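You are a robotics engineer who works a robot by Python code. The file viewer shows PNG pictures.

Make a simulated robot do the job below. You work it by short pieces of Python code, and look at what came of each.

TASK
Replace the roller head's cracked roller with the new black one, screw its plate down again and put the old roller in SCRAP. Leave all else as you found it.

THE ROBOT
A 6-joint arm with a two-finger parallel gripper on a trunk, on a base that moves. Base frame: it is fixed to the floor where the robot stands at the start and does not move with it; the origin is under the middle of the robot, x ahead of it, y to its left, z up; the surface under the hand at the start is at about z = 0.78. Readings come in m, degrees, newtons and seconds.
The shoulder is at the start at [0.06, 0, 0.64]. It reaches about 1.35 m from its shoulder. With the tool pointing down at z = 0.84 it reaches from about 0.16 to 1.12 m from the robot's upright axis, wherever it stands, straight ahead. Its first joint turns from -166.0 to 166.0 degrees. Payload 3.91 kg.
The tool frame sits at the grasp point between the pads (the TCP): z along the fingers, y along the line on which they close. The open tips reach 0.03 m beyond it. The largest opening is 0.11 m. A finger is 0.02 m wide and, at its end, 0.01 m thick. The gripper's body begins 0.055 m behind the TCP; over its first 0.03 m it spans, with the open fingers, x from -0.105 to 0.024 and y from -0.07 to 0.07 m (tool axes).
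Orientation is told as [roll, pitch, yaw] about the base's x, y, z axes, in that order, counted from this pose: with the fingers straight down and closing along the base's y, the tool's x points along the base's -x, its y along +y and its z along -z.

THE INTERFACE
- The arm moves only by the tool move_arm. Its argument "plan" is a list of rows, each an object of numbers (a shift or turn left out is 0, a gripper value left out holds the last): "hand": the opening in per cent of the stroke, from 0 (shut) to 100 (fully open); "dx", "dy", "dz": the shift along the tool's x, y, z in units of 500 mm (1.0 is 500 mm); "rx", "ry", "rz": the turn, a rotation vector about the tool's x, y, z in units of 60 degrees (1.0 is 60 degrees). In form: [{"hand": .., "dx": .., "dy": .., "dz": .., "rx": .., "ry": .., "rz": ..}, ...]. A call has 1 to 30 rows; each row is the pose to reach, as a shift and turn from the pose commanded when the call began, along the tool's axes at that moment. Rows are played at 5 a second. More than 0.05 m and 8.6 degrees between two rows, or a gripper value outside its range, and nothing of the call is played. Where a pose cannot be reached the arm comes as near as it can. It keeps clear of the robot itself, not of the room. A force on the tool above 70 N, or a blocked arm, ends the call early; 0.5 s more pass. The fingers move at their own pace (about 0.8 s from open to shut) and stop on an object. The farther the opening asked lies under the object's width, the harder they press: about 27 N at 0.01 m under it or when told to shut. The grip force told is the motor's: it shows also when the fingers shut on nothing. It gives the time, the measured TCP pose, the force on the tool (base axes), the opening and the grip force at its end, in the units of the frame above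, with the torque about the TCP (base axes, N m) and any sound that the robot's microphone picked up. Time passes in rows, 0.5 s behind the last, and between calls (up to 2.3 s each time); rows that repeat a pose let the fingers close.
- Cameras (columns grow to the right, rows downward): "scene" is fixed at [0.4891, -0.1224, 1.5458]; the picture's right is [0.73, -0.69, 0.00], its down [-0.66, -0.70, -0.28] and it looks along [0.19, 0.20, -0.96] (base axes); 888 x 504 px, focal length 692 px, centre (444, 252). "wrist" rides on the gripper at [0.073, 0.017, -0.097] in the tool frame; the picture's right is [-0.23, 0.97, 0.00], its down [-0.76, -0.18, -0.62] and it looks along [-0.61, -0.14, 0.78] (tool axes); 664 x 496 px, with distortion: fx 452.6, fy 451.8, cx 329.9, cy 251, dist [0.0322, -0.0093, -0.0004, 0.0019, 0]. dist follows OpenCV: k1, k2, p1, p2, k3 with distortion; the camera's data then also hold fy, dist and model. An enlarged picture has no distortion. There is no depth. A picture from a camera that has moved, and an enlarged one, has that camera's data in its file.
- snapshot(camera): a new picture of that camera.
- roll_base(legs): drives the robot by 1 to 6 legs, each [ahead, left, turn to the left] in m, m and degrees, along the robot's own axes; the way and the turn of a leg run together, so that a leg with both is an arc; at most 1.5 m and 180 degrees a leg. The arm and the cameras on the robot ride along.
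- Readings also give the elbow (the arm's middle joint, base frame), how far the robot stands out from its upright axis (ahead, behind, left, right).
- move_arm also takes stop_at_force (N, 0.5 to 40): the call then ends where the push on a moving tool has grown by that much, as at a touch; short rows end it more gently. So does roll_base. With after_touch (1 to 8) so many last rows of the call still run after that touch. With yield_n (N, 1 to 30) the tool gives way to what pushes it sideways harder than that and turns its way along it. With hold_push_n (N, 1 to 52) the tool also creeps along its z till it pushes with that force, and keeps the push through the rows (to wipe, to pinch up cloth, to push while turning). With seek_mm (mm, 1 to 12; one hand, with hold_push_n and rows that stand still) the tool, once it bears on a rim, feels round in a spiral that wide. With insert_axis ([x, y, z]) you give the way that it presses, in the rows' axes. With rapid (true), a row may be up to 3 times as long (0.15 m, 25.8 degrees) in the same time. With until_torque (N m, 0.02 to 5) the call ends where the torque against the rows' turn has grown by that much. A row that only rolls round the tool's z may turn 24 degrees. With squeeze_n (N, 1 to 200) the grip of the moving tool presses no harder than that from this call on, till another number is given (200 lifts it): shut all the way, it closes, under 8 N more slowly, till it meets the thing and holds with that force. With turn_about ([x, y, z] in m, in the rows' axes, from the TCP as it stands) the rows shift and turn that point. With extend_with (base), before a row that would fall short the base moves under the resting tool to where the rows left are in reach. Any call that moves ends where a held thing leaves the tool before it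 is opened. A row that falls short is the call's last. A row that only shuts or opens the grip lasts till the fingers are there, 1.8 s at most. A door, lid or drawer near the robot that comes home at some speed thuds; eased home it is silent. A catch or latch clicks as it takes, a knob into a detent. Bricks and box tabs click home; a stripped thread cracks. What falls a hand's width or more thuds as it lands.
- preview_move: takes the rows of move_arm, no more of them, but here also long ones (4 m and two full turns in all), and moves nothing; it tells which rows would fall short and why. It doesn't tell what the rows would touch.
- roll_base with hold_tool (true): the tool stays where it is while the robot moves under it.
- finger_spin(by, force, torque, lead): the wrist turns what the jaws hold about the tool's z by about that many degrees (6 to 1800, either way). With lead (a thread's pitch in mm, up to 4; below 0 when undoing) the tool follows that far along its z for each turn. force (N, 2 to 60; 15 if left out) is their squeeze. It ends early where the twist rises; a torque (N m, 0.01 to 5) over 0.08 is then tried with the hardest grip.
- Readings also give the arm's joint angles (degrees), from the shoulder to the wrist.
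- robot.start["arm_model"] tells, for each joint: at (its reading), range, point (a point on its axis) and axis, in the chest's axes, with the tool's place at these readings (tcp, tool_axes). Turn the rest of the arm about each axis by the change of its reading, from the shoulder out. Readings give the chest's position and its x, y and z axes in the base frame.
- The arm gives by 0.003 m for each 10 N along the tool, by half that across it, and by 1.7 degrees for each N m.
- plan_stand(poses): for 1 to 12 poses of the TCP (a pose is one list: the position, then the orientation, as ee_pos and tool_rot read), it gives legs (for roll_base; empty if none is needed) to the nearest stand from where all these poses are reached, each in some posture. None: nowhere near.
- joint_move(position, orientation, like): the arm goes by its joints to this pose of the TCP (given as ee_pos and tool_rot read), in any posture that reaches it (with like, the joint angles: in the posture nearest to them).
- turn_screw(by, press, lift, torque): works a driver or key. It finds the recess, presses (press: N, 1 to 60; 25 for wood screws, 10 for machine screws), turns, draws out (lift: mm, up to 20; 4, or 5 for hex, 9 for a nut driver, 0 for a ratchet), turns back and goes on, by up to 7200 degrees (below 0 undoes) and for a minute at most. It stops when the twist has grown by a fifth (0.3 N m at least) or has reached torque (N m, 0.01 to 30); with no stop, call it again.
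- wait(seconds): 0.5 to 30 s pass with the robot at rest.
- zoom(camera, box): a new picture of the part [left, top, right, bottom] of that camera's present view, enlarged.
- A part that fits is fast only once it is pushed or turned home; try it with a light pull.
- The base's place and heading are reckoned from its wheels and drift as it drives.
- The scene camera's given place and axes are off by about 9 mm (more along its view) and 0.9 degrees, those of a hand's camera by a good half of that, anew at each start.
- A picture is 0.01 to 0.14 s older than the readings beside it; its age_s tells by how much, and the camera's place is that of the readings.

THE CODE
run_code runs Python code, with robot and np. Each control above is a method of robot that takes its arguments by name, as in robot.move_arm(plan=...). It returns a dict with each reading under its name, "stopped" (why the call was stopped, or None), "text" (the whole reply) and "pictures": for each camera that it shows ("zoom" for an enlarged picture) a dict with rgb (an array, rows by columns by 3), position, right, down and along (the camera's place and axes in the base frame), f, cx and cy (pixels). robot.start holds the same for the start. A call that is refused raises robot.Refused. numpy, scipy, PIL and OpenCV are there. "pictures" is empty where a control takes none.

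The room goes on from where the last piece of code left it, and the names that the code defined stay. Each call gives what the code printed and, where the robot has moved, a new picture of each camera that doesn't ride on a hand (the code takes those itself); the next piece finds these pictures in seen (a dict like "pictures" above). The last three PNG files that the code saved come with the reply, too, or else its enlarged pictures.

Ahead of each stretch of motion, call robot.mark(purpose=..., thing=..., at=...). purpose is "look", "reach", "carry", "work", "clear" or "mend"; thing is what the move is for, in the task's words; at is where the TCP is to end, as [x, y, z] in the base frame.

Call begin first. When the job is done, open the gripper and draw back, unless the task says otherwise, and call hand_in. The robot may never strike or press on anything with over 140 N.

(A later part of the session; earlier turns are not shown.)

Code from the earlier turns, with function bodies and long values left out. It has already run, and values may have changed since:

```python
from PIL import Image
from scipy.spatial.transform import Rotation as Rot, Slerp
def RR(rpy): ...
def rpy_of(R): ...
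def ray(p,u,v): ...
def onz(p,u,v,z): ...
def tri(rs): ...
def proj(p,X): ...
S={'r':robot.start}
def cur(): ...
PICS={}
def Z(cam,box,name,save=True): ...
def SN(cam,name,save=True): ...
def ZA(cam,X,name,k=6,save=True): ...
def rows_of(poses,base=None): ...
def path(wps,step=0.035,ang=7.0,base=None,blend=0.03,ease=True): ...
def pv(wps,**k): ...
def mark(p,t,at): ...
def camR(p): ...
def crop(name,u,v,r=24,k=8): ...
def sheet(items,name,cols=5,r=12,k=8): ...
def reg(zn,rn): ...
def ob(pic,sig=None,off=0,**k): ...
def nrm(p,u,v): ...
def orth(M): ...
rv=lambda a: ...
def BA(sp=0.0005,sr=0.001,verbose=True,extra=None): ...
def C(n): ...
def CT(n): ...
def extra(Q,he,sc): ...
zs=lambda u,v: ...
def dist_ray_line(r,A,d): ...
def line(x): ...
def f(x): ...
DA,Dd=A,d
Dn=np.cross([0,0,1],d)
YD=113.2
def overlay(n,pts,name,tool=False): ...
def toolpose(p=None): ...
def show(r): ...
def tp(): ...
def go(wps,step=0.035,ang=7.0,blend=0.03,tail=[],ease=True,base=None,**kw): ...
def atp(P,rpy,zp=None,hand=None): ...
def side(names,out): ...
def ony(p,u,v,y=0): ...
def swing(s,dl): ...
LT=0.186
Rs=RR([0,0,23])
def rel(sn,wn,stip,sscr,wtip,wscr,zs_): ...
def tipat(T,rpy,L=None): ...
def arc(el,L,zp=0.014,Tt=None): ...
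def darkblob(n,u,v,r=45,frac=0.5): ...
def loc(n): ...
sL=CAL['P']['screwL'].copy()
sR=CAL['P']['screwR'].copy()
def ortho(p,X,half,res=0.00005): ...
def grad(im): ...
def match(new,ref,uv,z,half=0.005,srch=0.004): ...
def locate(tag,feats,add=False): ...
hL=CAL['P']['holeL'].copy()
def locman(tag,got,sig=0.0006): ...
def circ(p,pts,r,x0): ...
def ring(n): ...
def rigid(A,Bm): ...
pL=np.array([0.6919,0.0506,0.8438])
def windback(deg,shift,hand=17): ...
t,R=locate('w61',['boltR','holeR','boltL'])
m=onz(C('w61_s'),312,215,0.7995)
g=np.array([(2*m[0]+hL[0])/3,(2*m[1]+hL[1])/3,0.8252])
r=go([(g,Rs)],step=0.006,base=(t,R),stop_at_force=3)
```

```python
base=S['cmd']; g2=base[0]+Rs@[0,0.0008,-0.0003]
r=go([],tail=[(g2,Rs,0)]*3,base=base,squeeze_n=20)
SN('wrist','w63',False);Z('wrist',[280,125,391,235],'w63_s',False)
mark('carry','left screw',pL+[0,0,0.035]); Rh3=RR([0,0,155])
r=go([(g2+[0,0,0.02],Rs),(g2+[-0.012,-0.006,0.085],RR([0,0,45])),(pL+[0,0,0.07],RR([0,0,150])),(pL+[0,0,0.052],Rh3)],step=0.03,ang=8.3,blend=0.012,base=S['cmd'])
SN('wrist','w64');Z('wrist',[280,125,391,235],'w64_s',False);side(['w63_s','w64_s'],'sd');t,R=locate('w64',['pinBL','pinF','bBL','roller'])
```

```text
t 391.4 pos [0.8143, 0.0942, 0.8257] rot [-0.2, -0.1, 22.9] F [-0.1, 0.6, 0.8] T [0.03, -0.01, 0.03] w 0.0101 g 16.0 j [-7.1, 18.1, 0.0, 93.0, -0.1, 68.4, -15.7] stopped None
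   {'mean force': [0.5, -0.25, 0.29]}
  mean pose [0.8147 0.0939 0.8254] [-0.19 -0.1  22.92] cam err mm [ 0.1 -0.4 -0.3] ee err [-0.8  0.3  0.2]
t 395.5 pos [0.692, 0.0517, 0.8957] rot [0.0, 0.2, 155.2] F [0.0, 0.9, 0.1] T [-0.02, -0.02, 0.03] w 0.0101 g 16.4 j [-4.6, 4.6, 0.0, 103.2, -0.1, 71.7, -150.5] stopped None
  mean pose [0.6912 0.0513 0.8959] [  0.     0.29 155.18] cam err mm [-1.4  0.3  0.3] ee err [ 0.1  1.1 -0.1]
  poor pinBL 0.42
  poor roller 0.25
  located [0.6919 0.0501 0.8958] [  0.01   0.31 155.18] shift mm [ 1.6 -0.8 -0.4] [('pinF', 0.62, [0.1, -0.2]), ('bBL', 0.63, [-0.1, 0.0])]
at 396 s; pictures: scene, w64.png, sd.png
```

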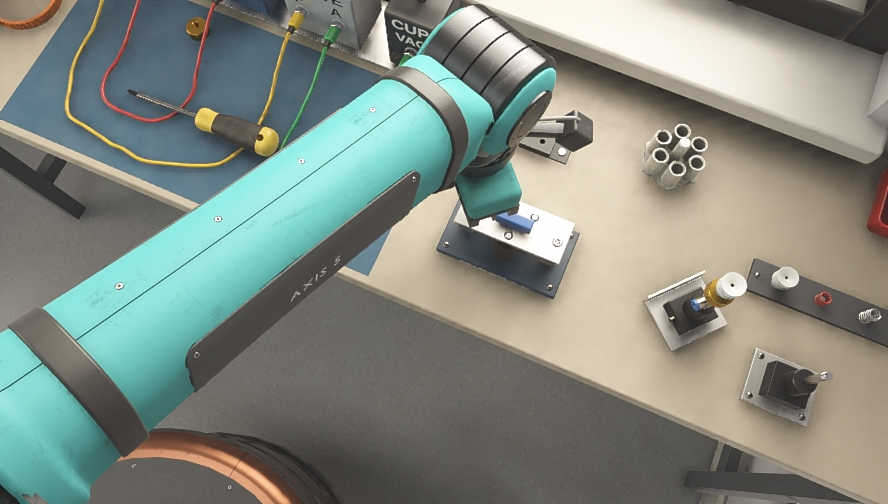

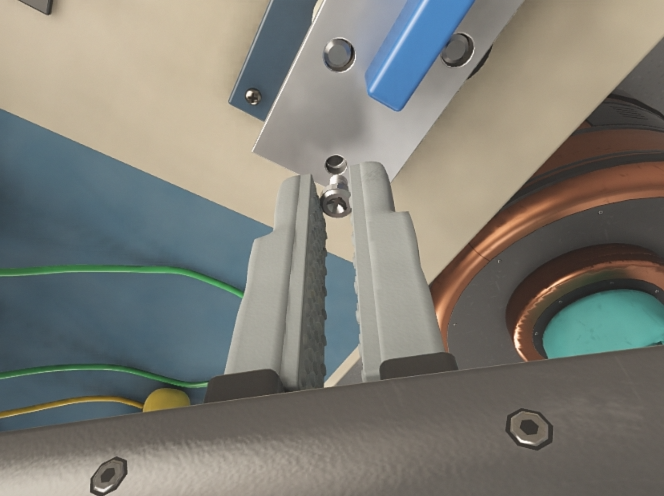

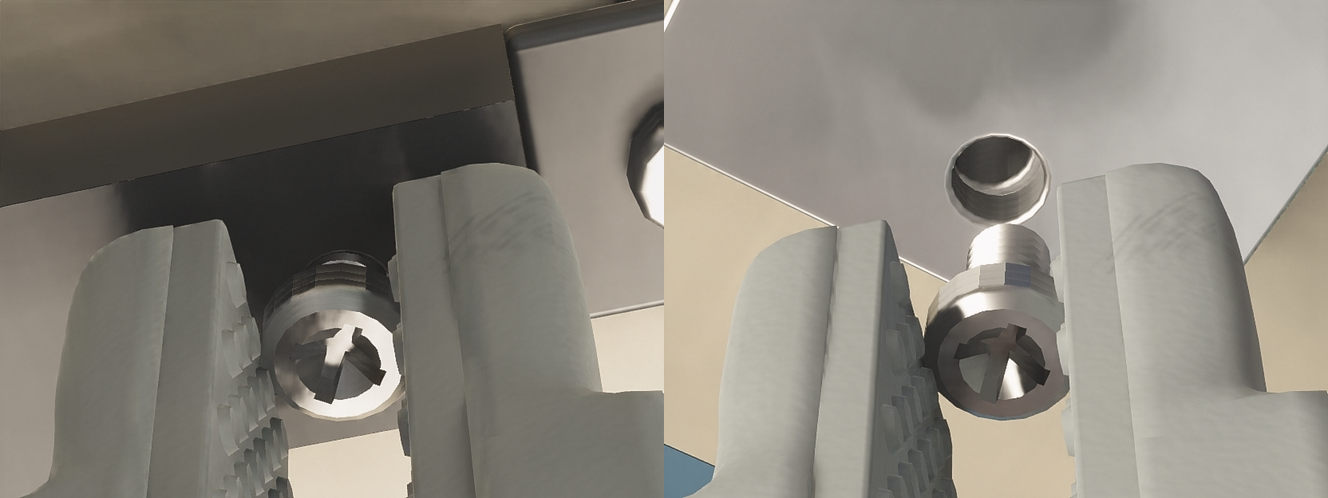

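```python
hm=onz(C('w64_s'),332.5,179,0.8438);tipo=onz(CT('w64_s'),345,260,0.0392);print(hm,pL,'tip',tipo,'head',onz(CT('w64_s'),336,364,0.0255))
off=np.array([-0.0005,0.0001,0]); xy=hm-Rh3@off
r=go([([xy[0],xy[1],0.888],Rh3),([xy[0],xy[1],0.876],Rh3)],step=0.003,blend=0.002,base=(t,R),stop_at_force=4,squeeze_n=200)
SN('wrist','w65',False);Z('wrist',[280,125,391,235],'w65_s',False);side(['w57_s','w65_s'],'sd')
```

```text
[0.6918 0.0506 0.8438] [0.6919 0.0506 0.8438] tip [-0.0005  0.0004  0.0392] head [-0.0005 -0.0004  0.0255]
t 397.8 pos [0.6911, 0.0511, 0.88] rot [-0.1, 0.5, 155.2] F [2.4, 0.9, 0.8] T [0.03, -0.06, -0.05] w 0.0097 g 27.3 j [-4.7, 5.0, 0.0, 104.6, -0.1, 69.8, -150.5] stopped stopped in row 8: the force on the tool changed by as much as was asked; the commanded pose now lies on the row's line, as far along as the tool got
   {'stopped in row 8': "the force on the tool changed by as much as was asked; the commanded pose now lies on the row's line, as far along as the tool got"}
  mean pose [0.6907 0.0514 0.8792] [ -0.12   0.42 155.17] cam err mm [-2.1  1.2  2.3] ee err [-1.2  0.6  4. ]
at 398 s; pictures: scene, sd.png
```

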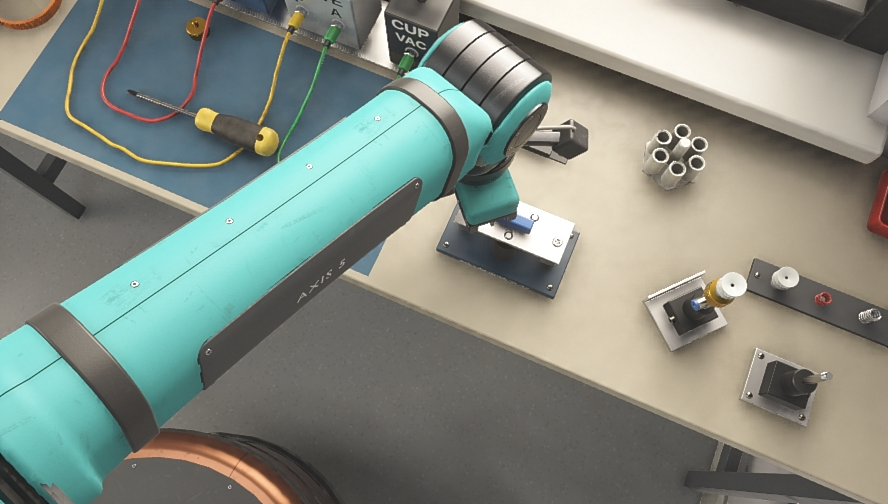

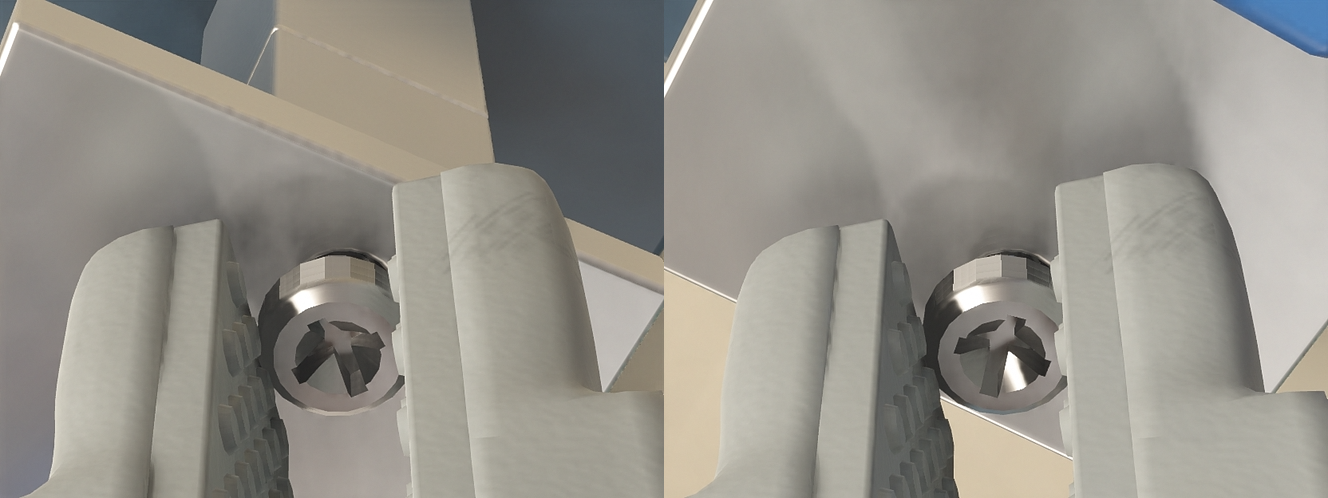

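```python
mark('work','left screw',pL+[0,0,0.0315])
t,R=tp(); sh=R.T@np.array([0.0007,0.0001,0])/0.5
rows=[dict(dx=float(sh[0]),dy=float(sh[1]),rz=a/60) for a in np.r_[5,np.arange(25,266,20),280]]
r=robot.move_arm(plan=rows,hold_push_n=3,until_torque=0.15); show(r)
SN('wrist','w66',False);Z('wrist',[280,125,391,235],'w66_s');print(tp()[0])
```

```text
t 402.0 pos [0.6924, 0.0516, 0.8781] rot [0.0, 0.2, -125.4] F [-0.9, 2.3, 3.1] T [0.05, 0.03, 0.0] w 0.0096 g 27.2 j [-4.5, 5.2, 0.0, 104.5, 0.2, 70.0, 129.9] stopped None
[0.6917 0.0513 0.8778]
at 402 s; pictures: scene, w66_s.png
```

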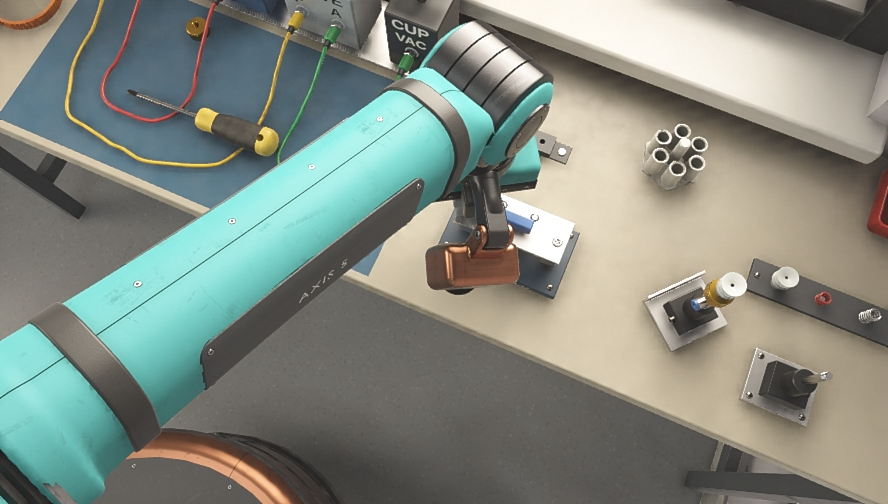

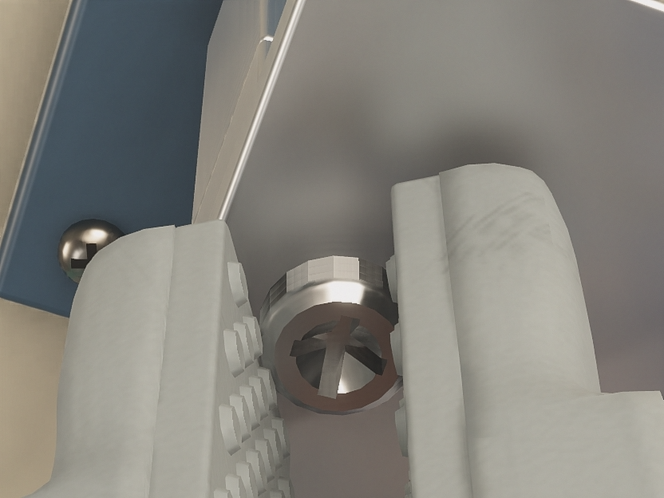

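```python
windback(195,[-0.0001,0.0,0.0022])
SN('wrist','w67',False);Z('wrist',[280,125,391,235],'w67_s',False);side(['w59_s','w67_s'],'sd');print(tp()[0],proj(CT('w67_s'),[0,0,0.0265]))
```

```text
t 405.9 pos [0.6917, 0.0509, 0.8792] rot [0.2, 0.0, 70.1] F [0.1, -0.4, -0.5] T [-0.05, 0.02, 0.01] w 0.0185 g 0.1 j [-4.6, 5.2, 0.0, 104.3, 0.1, 70.5, -65.6] stopped None
[0.6918 0.0503 0.8784] [340.1552 349.0722]
at 406 s; pictures: scene, sd.png
```

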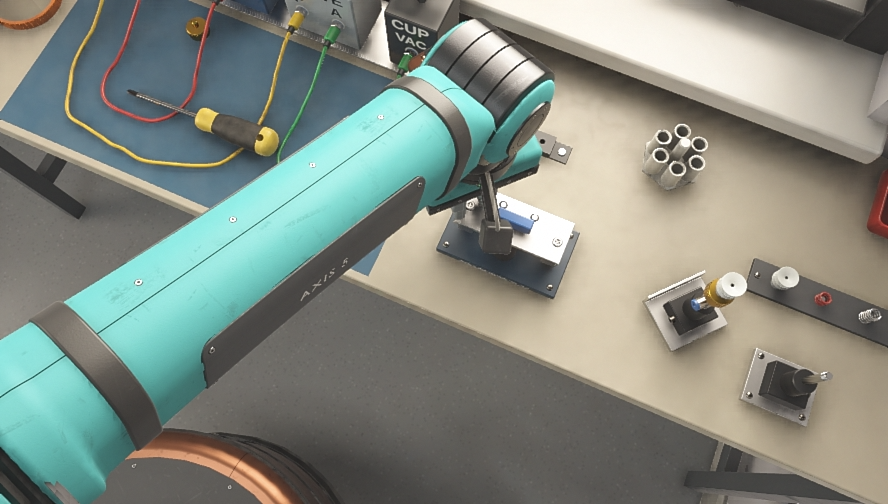

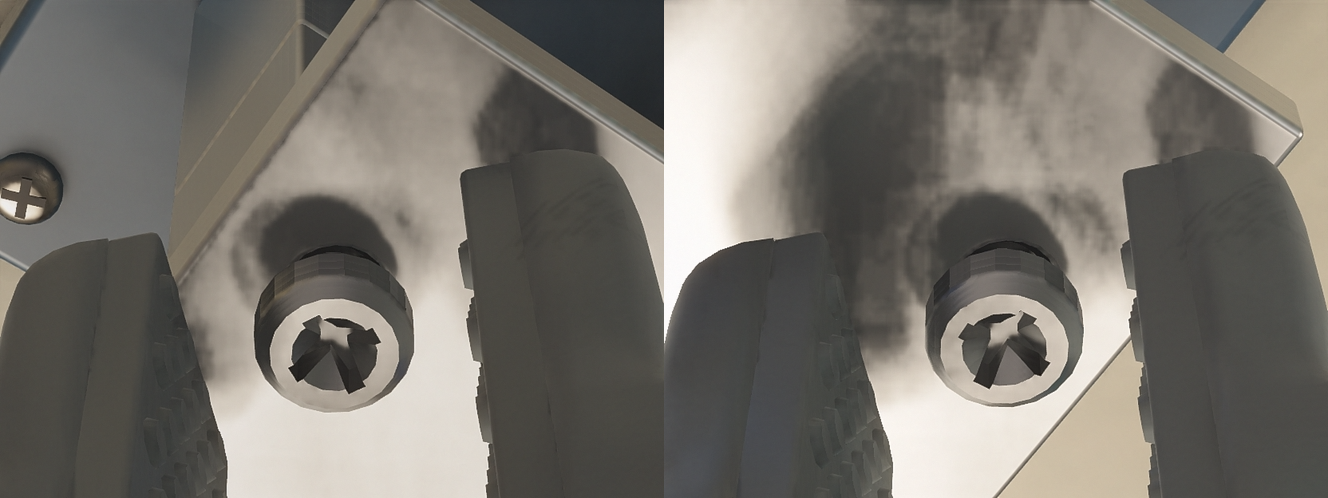

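```python
t,R=tp()
r=go([],tail=[(t+R@[0,0,-0.0006],R,14)],base=(t,R))
r=robot.finger_spin(by=1110,force=15,lead=1.0); show(r)
SN('wrist','w68');Z('wrist',[280,125,391,235],'w68_s',False);side(['w60_s','w68_s'],'sd');print(tp()[0])
Image.fromarray(PICS['s41_drv']['rgb']).save('s41_drv.png')
```

```text
t 406.5 pos [0.6916, 0.0505, 0.8791] rot [0.3, 0.0, 70.1] F [0.6, -0.2, 0.0] T [-0.02, 0.02, 0.02] w 0.0153 g 0.1 j [-4.6, 5.3, 0.0, 104.2, 0.1, 70.6, -65.6] stopped None
  mean pose [0.6916 0.0506 0.8795] [ 0.31 -0.02 70.09] cam err mm [-0.2  0.3  0.9] ee err [-0.2  0.2  0.1]
t 447.4 pos [0.6922, 0.0516, 0.8765] rot [0.2, -0.9, -141.6] F [1.0, 0.2, -0.1] T [-0.03, -0.01, -0.02] w 0.0174 g 0.1 j [-4.8, 5.5, 0.0, 104.3, -0.6, 70.7, 146.6] stopped None
   {'mean force': [-0.77, -0.04, -0.3], 'fingers rolled': 1110.0, 'strokes': 7}
[0.6921 0.0514 0.8765]
at 447 s; pictures: scene, w68.png, sd.png, s41_drv.png
```

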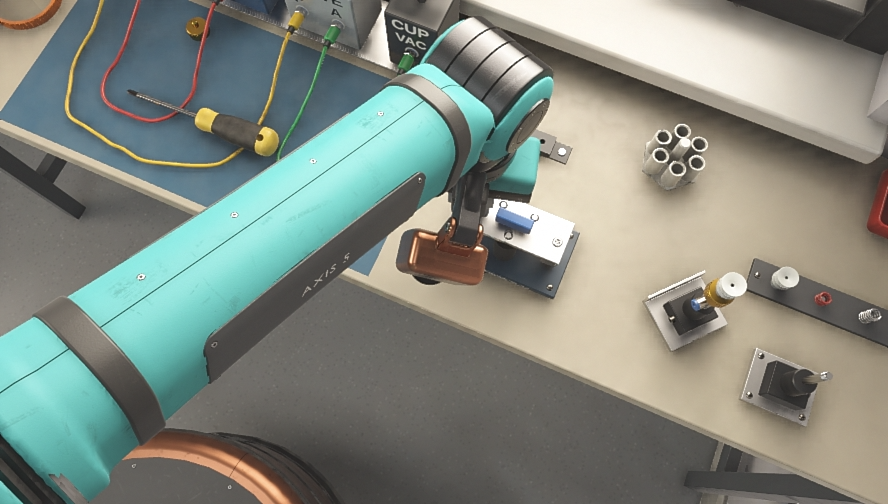

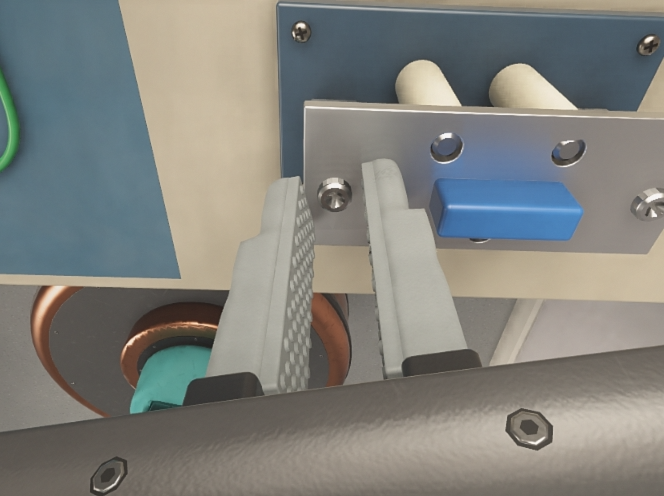

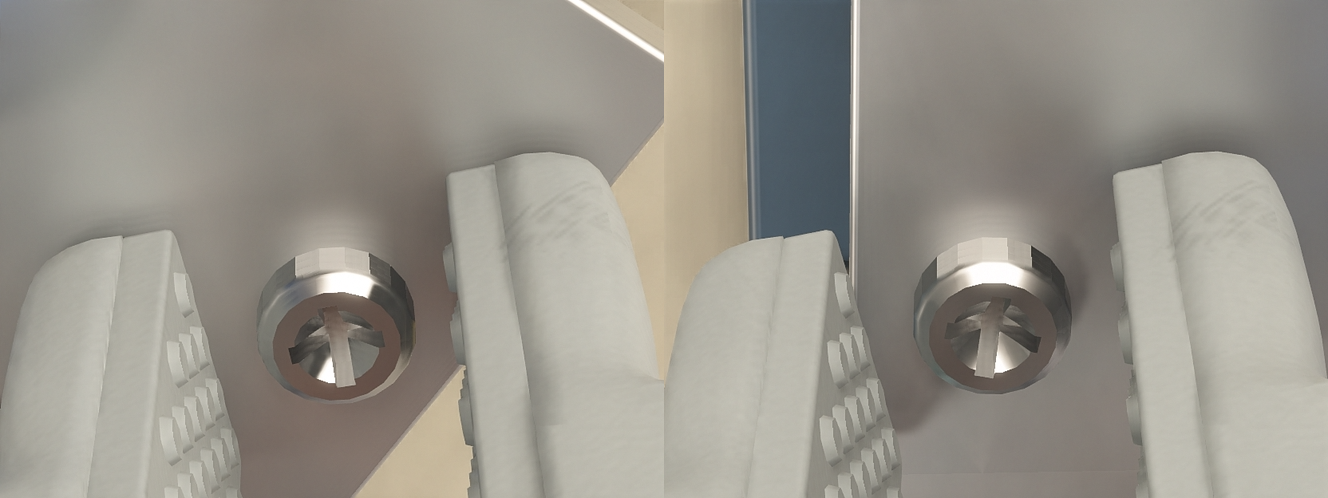

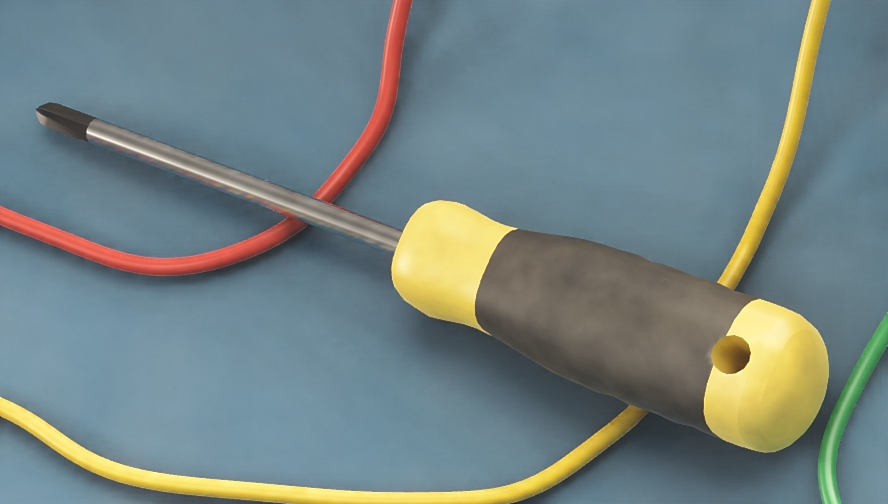

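```python
def rows_of(poses,base=None):
    p0,Rb_=base if base is not None else cur(); rows=[]; prev=np.zeros(3)
    for q in poses:
        p,R=q[0],q[1]; d=Rb_.T@(np.array(p)-p0)/0.5; v=Rot.from_matrix(Rb_.T@R).as_rotvec(degrees=True); a=np.linalg.norm(v)
        if a>1e-6:
            v2=v/a*(a-360)
            if np.linalg.norm(v2-prev)<np.linalg.norm(v-prev): v=v2
        prev=v; v=v/60
        row=dict(dx=float(d[0]),dy=float(d[1]),dz=float(d[2]),rx=float(v[0]),ry=float(v[1]),rz=float(v[2]))
        if len(q)>2 and q[2] is not None: row['hand']=float(np.clip(q[2],0,100))
        rows.append(row)
    return rows
c=C('s41_drv'); a1=onz(c,90,129,0.788);a2=onz(c,399,241,0.7932); a3=(onz(c,757,299,0.799)+onz(c,708,430,0.799))/2
print(a1,a2,a3,'hole',tri([ray(c,731,354),ray(C('w44'),88,34)]),'tip',onz(c,37,112,0.787))
d2=(a1-a3)/np.linalg.norm(a1-a3); YD2=np.degrees(np.arctan2(d2[1],d2[0])); print(YD2)
h2=tri([ray(c,731,354),ray(C('w44'),88,34)])[0]; DA2=a3+d2*((h2-a3)@d2); print(DA2,DA)
piv2=DA2+0.004*d2; Rg2=RR([0,-35,YD2]); G_2=piv2-0.020*Rg2[:,2]; pre2=G_2-0.055*Rg2[:,2]; print(G_2,pre2)
print('green hose',[(onz(c,*q,0.782)-piv2)@d2 for q in [(829,460),(845,400)]])
t,R=tp()
w=[(t+[0,0,0.02],RR([0,0,-136]),19),(t+[-0.005,0.008,0.05],RR([0,0,-115]),48),([0.655,0.12,0.95],RR([0,0,-10])),([0.62,0.20,0.92],RR([0,-20,90])),(pre2,Rg2)]
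ps=path(w,0.03,11,(t,R),0.012);print(len(ps),robot.preview_move(plan=rows_of(ps,(t,R)))['text'])
```

```text
[0.5135 0.4458 0.788 ] [0.5479 0.3703 0.7932] [0.5835 0.2909 0.799 ] hole (array([0.5833, 0.2865, 0.8109]), [0.0001, 0.0001]) tip [0.5071 0.4586 0.787 ]
114.32553941455491
[0.5854 0.2867 0.7993] [0.5799 0.3002 0.7979]
[0.5885 0.2799 0.8154] [0.6015 0.2511 0.8605]
green hose [np.float64(-0.0217669590916769), np.float64(-0.018473599087460144)]
26 every row is in reach
at 447 s; pictures: scene
```

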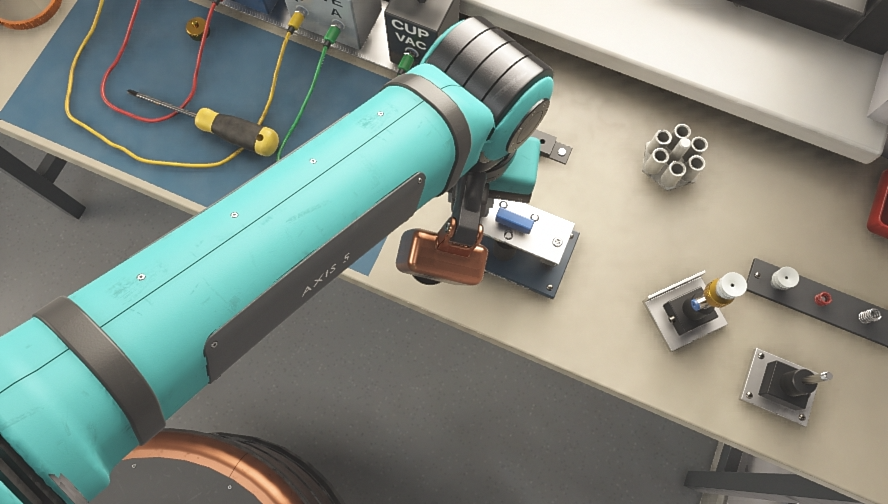

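```python
mark('reach','screwdriver',G_2)
r=go([],tail=ps,base=(t,R),rapid=True)
SN('wrist','w69',False)
overlay('w69',[DA2+s*d2 for s in (-0.0135,0.004,0.091,0.14,0.188)]+[piv2+0.0163*Dn,piv2-0.0163*Dn,h2],'ov')
SN('scene','s69',False);Z('scene',[430,175,590,300],'s69_head',False);side(['s1_head','s69_head'],'sd')
```

```text
t 453.1 pos [0.6017, 0.2508, 0.8601] rot [-0.4, -34.6, 115.0] F [-0.1, -0.2, 0.5] T [0.01, -0.01, 0.02] w 0.0524 g 0.1 j [-13.8, 4.3, 0.0, 111.5, 35.5, 74.5, -114.1] stopped None
  mean pose [0.6012 0.2507 0.8606] [ -0.43 -34.65 115.04] cam err mm [-0.9 -0.5  0.6] ee err [ 0.2 -0.3 -0.4]
at 453 s; pictures: scene, ov.png, sd.png
```

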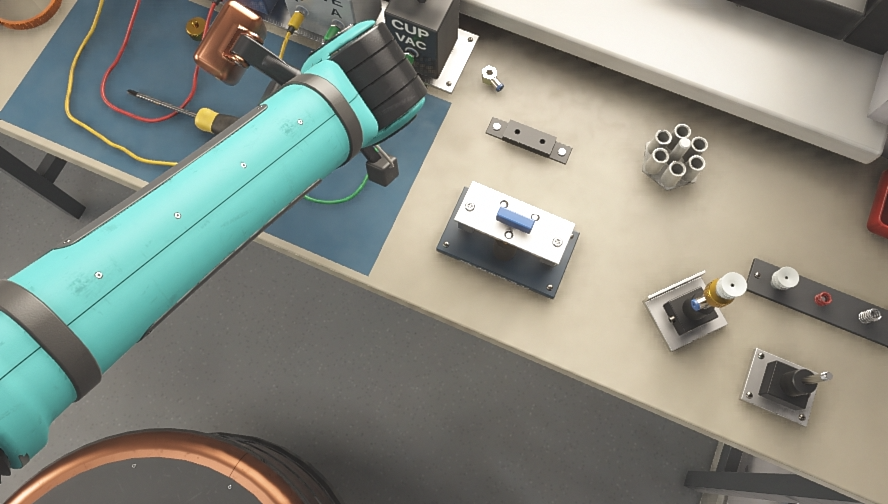

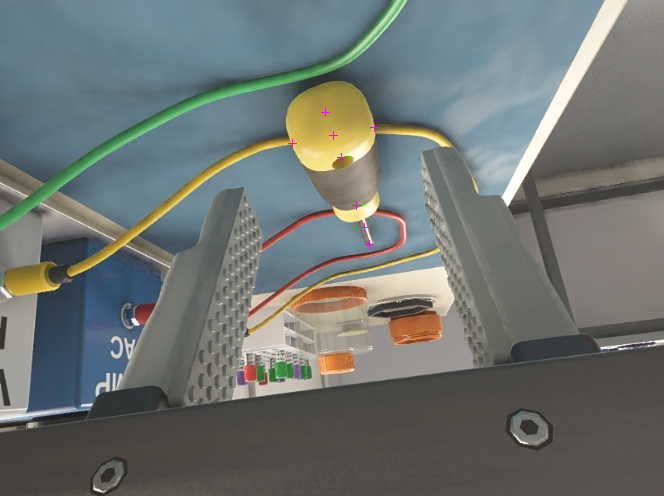

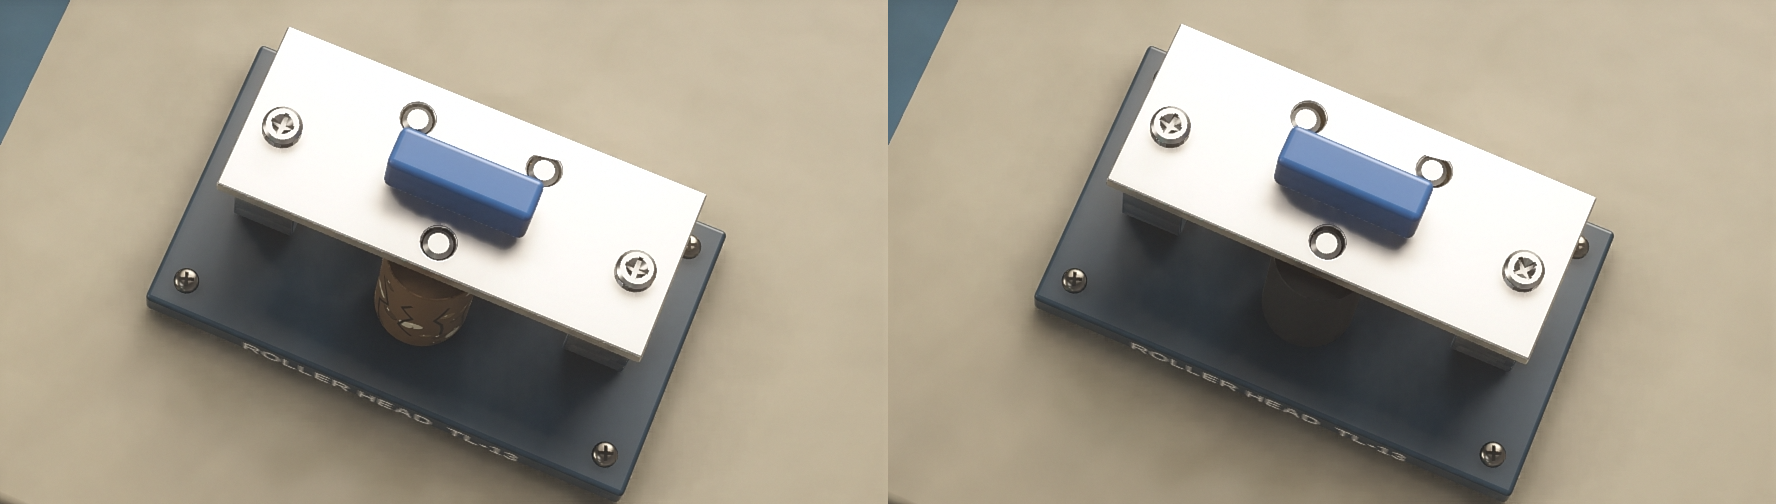

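```python
G_2[2]=0.8145
r=go([(G_2,Rg2)],step=0.012,stop_at_force=6)
r=go([],tail=[(G_2,Rg2,0)]*3,base=S['cmd'])
SN('wrist','w70',False)
YD0=YD; YD=114.0; ZP=0.022
t,R=tp(); P0=t+ZP*R[:,2]
w=[atp(P0+[0,0,0.04],[0,-35,YD]),atp([0.60,0.23,0.955],[0,5,YD]),atp([0.632,0.122,0.982],[0,48,YD])]
if 0.029<r['gripper_width']<0.035:
    mark('carry','screwdriver',w[-1][0])
    r=go(w,step=0.03,ang=6)
SN('wrist','w71',False);side(['w70','w71'],'sd2');SN('scene','s71',False)
a=Z('wrist',[315,250,426,333],'w71_tip',False);b=Z('scene',[290,115,458,220],'s71_drv',False);side(['s71_drv','w71_tip'],'sd')
```

```text
t 455.8 pos [0.5885, 0.2814, 0.8132] rot [0.1, -35.2, 114.1] F [0.2, 0.6, -0.1] T [0.01, 0.0, 0.02] w 0.0524 g 0.0 j [-16.7, 5.8, 0.0, 115.1, 37.7, 69.2, -114.6] stopped None
  mean pose [0.5884 0.2813 0.8139] [  0.12 -35.23 114.11] cam err mm [-0.3  1.4  0.2] ee err [-0.   1.5 -1.3]
t 456.8 pos [0.5887, 0.2813, 0.8134] rot [0.3, -35.1, 114.1] F [0.3, 0.1, -0.3] T [-0.06, -0.02, 0.0] w 0.0325 g 26.6 j [-16.7, 5.8, 0.0, 115.0, 37.5, 69.3, -114.4] stopped None
   {'mean force': [0.01, -0.26, 0.09]}
  mean pose [0.5882 0.2801 0.8139] [  0.3  -35.09 114.06] cam err mm [-0.8 -0.9 -0.1] ee err [ 0.2  1.4 -1.1]
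t 461.3 pos [0.6247, 0.1372, 0.9953] rot [-0.6, 47.9, 113.5] F [0.2, 0.0, -1.6] T [-0.01, 0.04, -0.04] w 0.0315 g 27.7 j [-28.8, -1.6, 0.0, 106.8, -48.2, 83.0, -75.1] stopped None
  mean pose [0.6248 0.1371 0.9952] [ -0.62  47.93 113.53] cam err mm [-0.5  0.2 -1.7] ee err [-0.7  0.3 -1.4]
at 461 s; pictures: scene, sd2.png, sd.png
```

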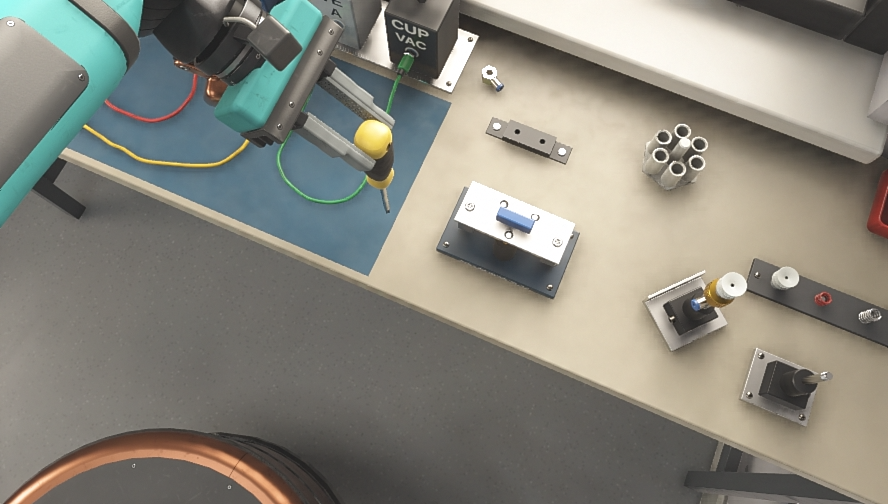

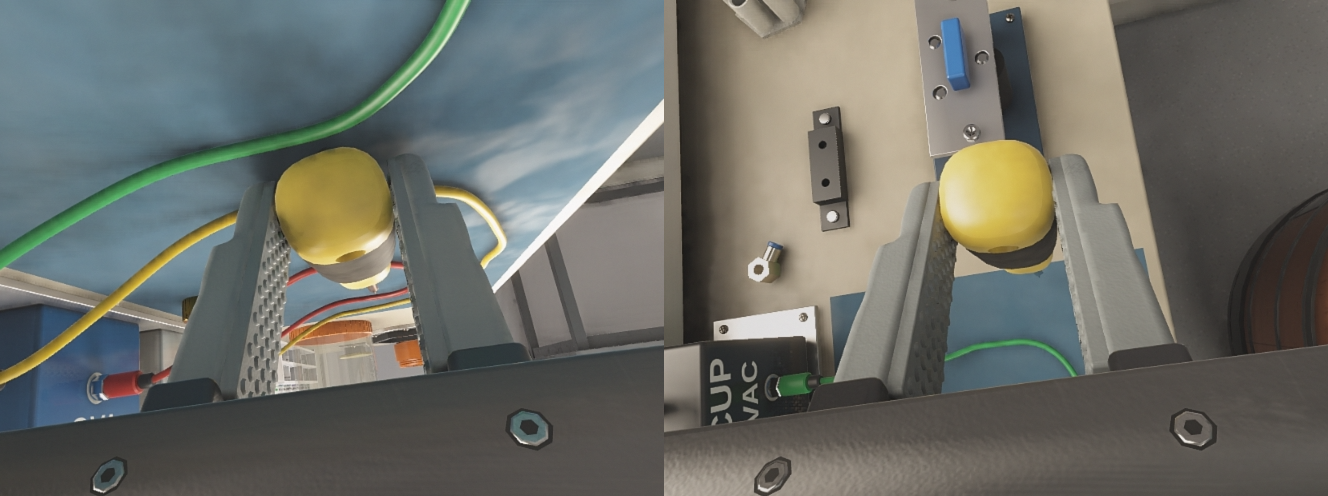

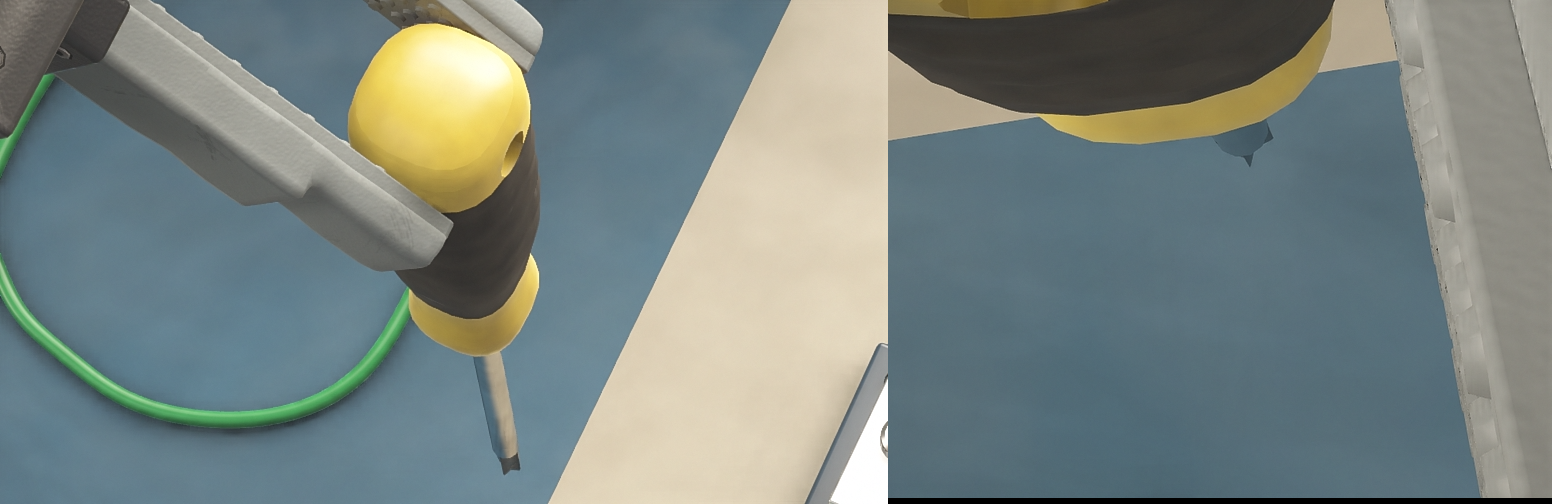

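```python
t,R=tp()
tip,e=tri([ray(C('s71_drv'),511,468),ray(C('w71_tip'),1246-888,142)]);print('tip',tip,e,'tool',R.T@(tip-t))
b,e=tri([ray(C('s71_drv'),440,119),ray(C('w71'),333.5,196.5)]);print('butt cap',b,e,'tool',R.T@(b-t))
mark('work','screwdriver',[0.633,0.122,0.965])
r=go([(t+[0,0,-0.022],R)],step=0.0025,ease=False,stop_at_force=2,squeeze_n=8)
SN('wrist','w72',False);SN('scene','s72',False)
a=Z('wrist',[315,250,426,333],'w72_tip',False);b=Z('scene',[290,125,458,230],'s72_drv',False);side(['s72_drv','w72_tip'],'sd')
```

```text
tip [0.6337 0.1224 0.7928] [0.0003, 0.0003] tool [-0.1387 -0.0007  0.1483]
butt cap [0.6323 0.1199 0.9868] [0.0001, 0.0001] tool [0.0064 0.0002 0.0196]
t 463.5 pos [0.6248, 0.1364, 0.9804] rot [-0.4, 48.0, 113.6] F [-1.0, 0.0, 0.3] T [-0.06, -0.01, 0.02] w 0.0319 g 9.2 j [-28.8, -1.3, 0.0, 108.0, -48.5, 82.1, -73.9] stopped stopped in row 8: the force on the tool changed by as much as was asked; the commanded pose now lies on the row's line, as far along as the tool got
   {'stopped in row 8': "the force on the tool changed by as much as was asked; the commanded pose now lies on the row's line, as far along as the tool got"}
  mean pose [0.6249 0.1368 0.9802] [ -0.48  47.97 113.59] cam err mm [0.3 0.  6.7] ee err [ 0.  -0.7  7.2]
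at 464 s; pictures: scene, sd.png
```

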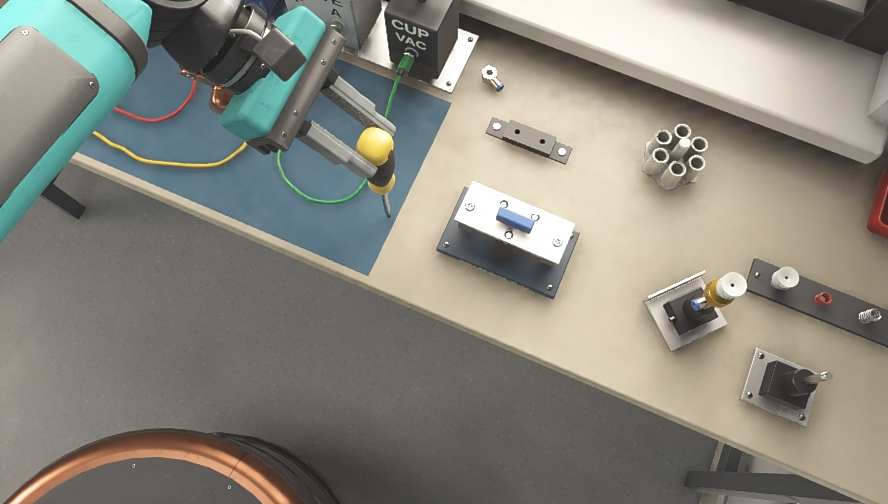

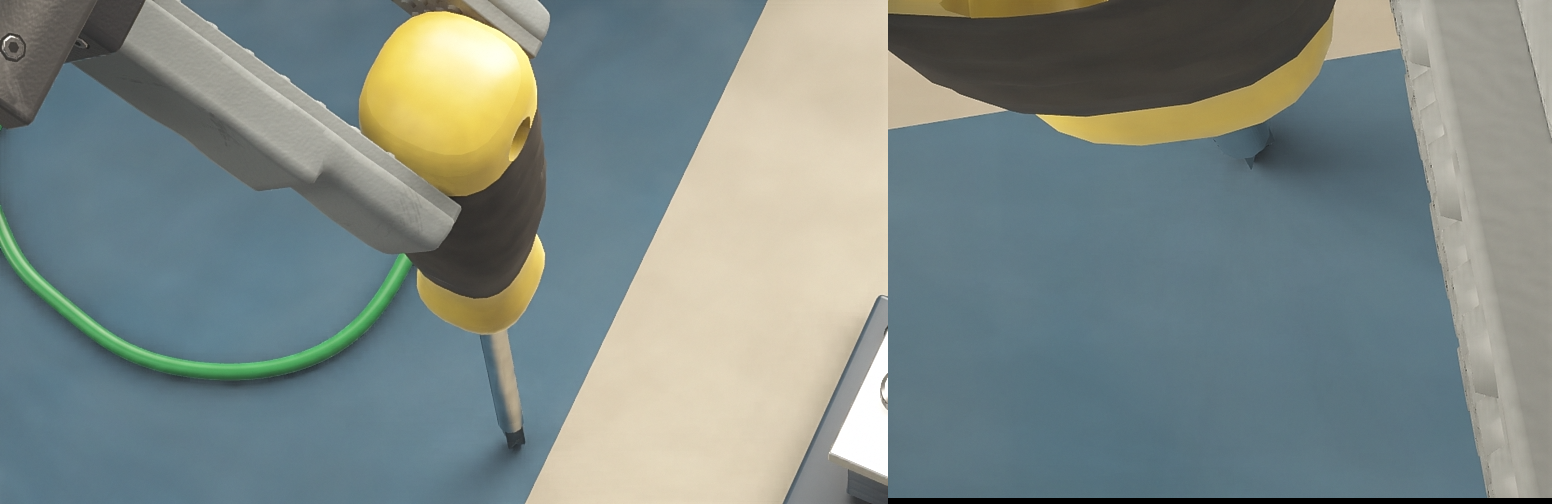

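```python
t,R=tp(); ZP=0.025
T,e=tri([ray(C('s72_drv'),516,444),ray(C('w72_tip'),1246-888,145)]);print(T,e)
P0=t+ZP*R[:,2]; L0=np.linalg.norm(P0-T); u0=(P0-T)/L0; print(P0,L0,u0)
ps=[swing(0.02,0.0018)]+[swing(s,0.0018+0.007*s) for s in np.linspace(0.08,1.0,12)]+[swing(1,0.0088+d) for d in np.linspace(0.003,0.025,7)]
r=go([],tail=ps)
SN('wrist','w73');SN('scene','s73',False);Z('wrist',[280,25,391,108],'w73_tip',False);side(['w11_tip','w73_tip'],'sd')
```

```text
[0.6339 0.1225 0.7751] [0.0003, 0.0003]
[0.6325 0.1198 0.9634] 0.18831850598519986 [-0.007  -0.0144  0.9999]
t 467.9 pos [0.6345, 0.1199, 0.9661] rot [0.1, 0.1, 114.1] F [-1.0, -0.4, 23.6] T [0.04, 0.11, 0.0] w 0.0318 g 9.1 j [-11.9, -0.6, 0.0, 101.9, 0.0, 78.7, -102.1] stopped None
  mean pose [0.6346 0.1207 0.9655] [  0.03   0.03 114.04] cam err mm [ 0.9 -1.  10.3] ee err [ 0.6 -2.6 11.5]
at 468 s; pictures: scene, w73.png, sd.png
```

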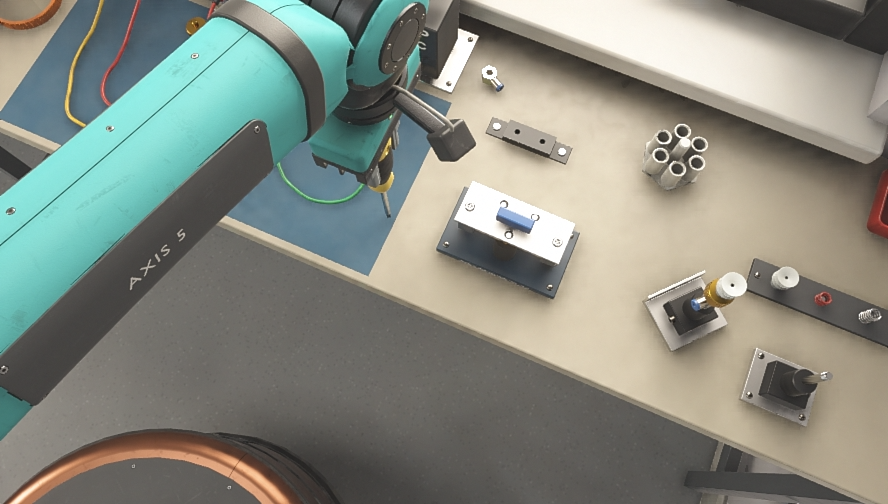

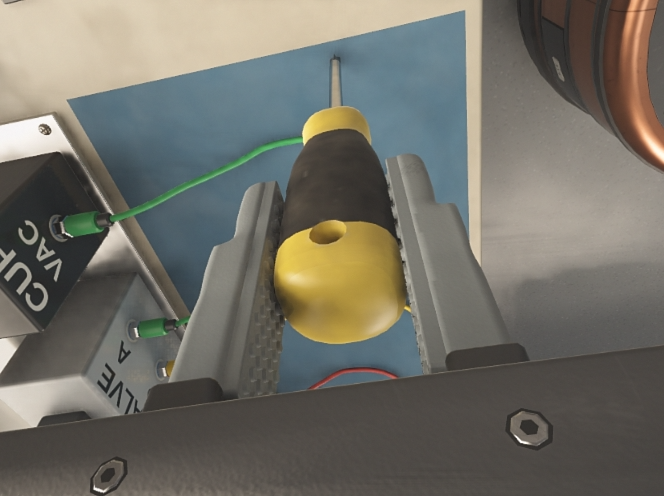

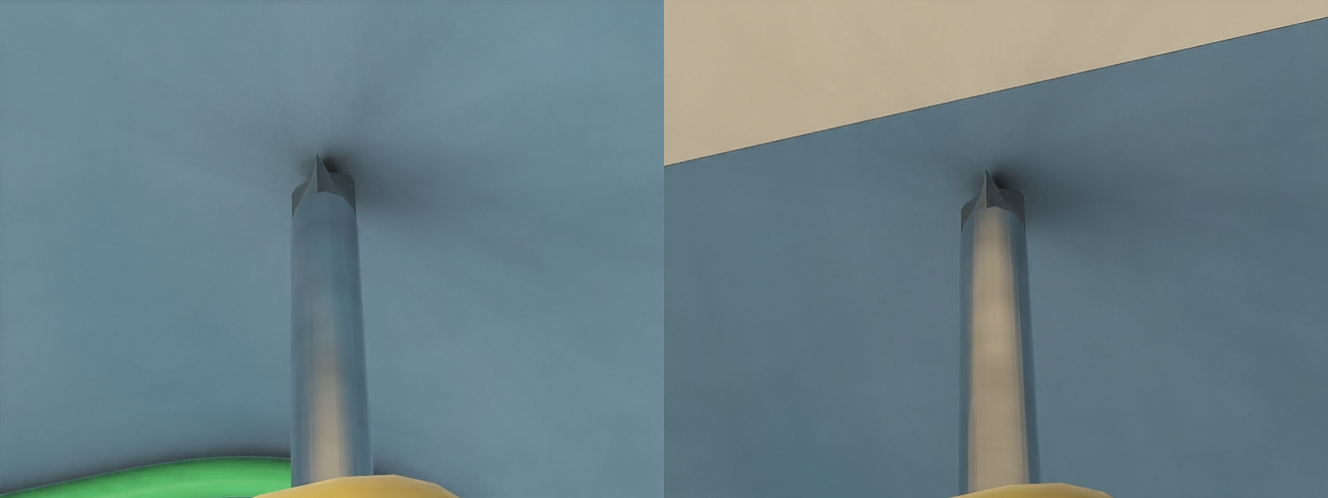

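```python
base=S['cmd']; b2=base[0]+base[1]@[-0.0015,0.0002,-0.003]
r=go([],tail=[(b2,base[1])],base=base)
Rt=RR([0,0,100]); tg=sL+[0,0,LT+0.009]
mark('carry','screwdriver to the left screw',tg)
r=go([(b2+[0,0,0.03],base[1],0),([0.648,0.105,1.065],RR([0,0,108])),(tg+[0,0,0.02],Rt),(tg,Rt)],base=S['cmd'],squeeze_n=200)
SN('wrist','w74');SN('scene','s74',False);ZA('wrist',sL+[0,0,.005],'w74_tip',save=False);ZA('scene',sL,'s74_tip',save=False);side(['s74_tip','w74_tip'],'sd')
```

```text
t 468.5 pos [0.6341, 0.1224, 0.9664] rot [0.0, 0.4, 114.0] F [0.8, -0.9, 16.5] T [-0.11, -0.03, -0.01] w 0.0318 g 9.6 j [-12.2, -0.7, 0.0, 101.9, -0.4, 78.7, -101.7] stopped None
  mean pose [0.6345 0.1227 0.966 ] [  0.01   0.35 114.02] cam err mm [ 1.7 -0.8  8. ] ee err [ 1.  -1.4  8.8]
t 471.0 pos [0.6926, 0.0488, 1.0436] rot [0.3, -0.2, 100.1] F [0.3, 0.1, -1.8] T [-0.01, 0.04, 0.01] w 0.0311 g 26.2 j [-4.5, 3.5, 0.0, 89.0, 0.1, 87.6, -95.7] stopped None
  mean pose [0.6924 0.0496 1.0434] [  0.27  -0.19 100.08] cam err mm [ 0.2 -0.2  0.9] ee err [ 0.6 -1.8  1.2]
at 471 s; pictures: scene, w74.png, sd.png
```

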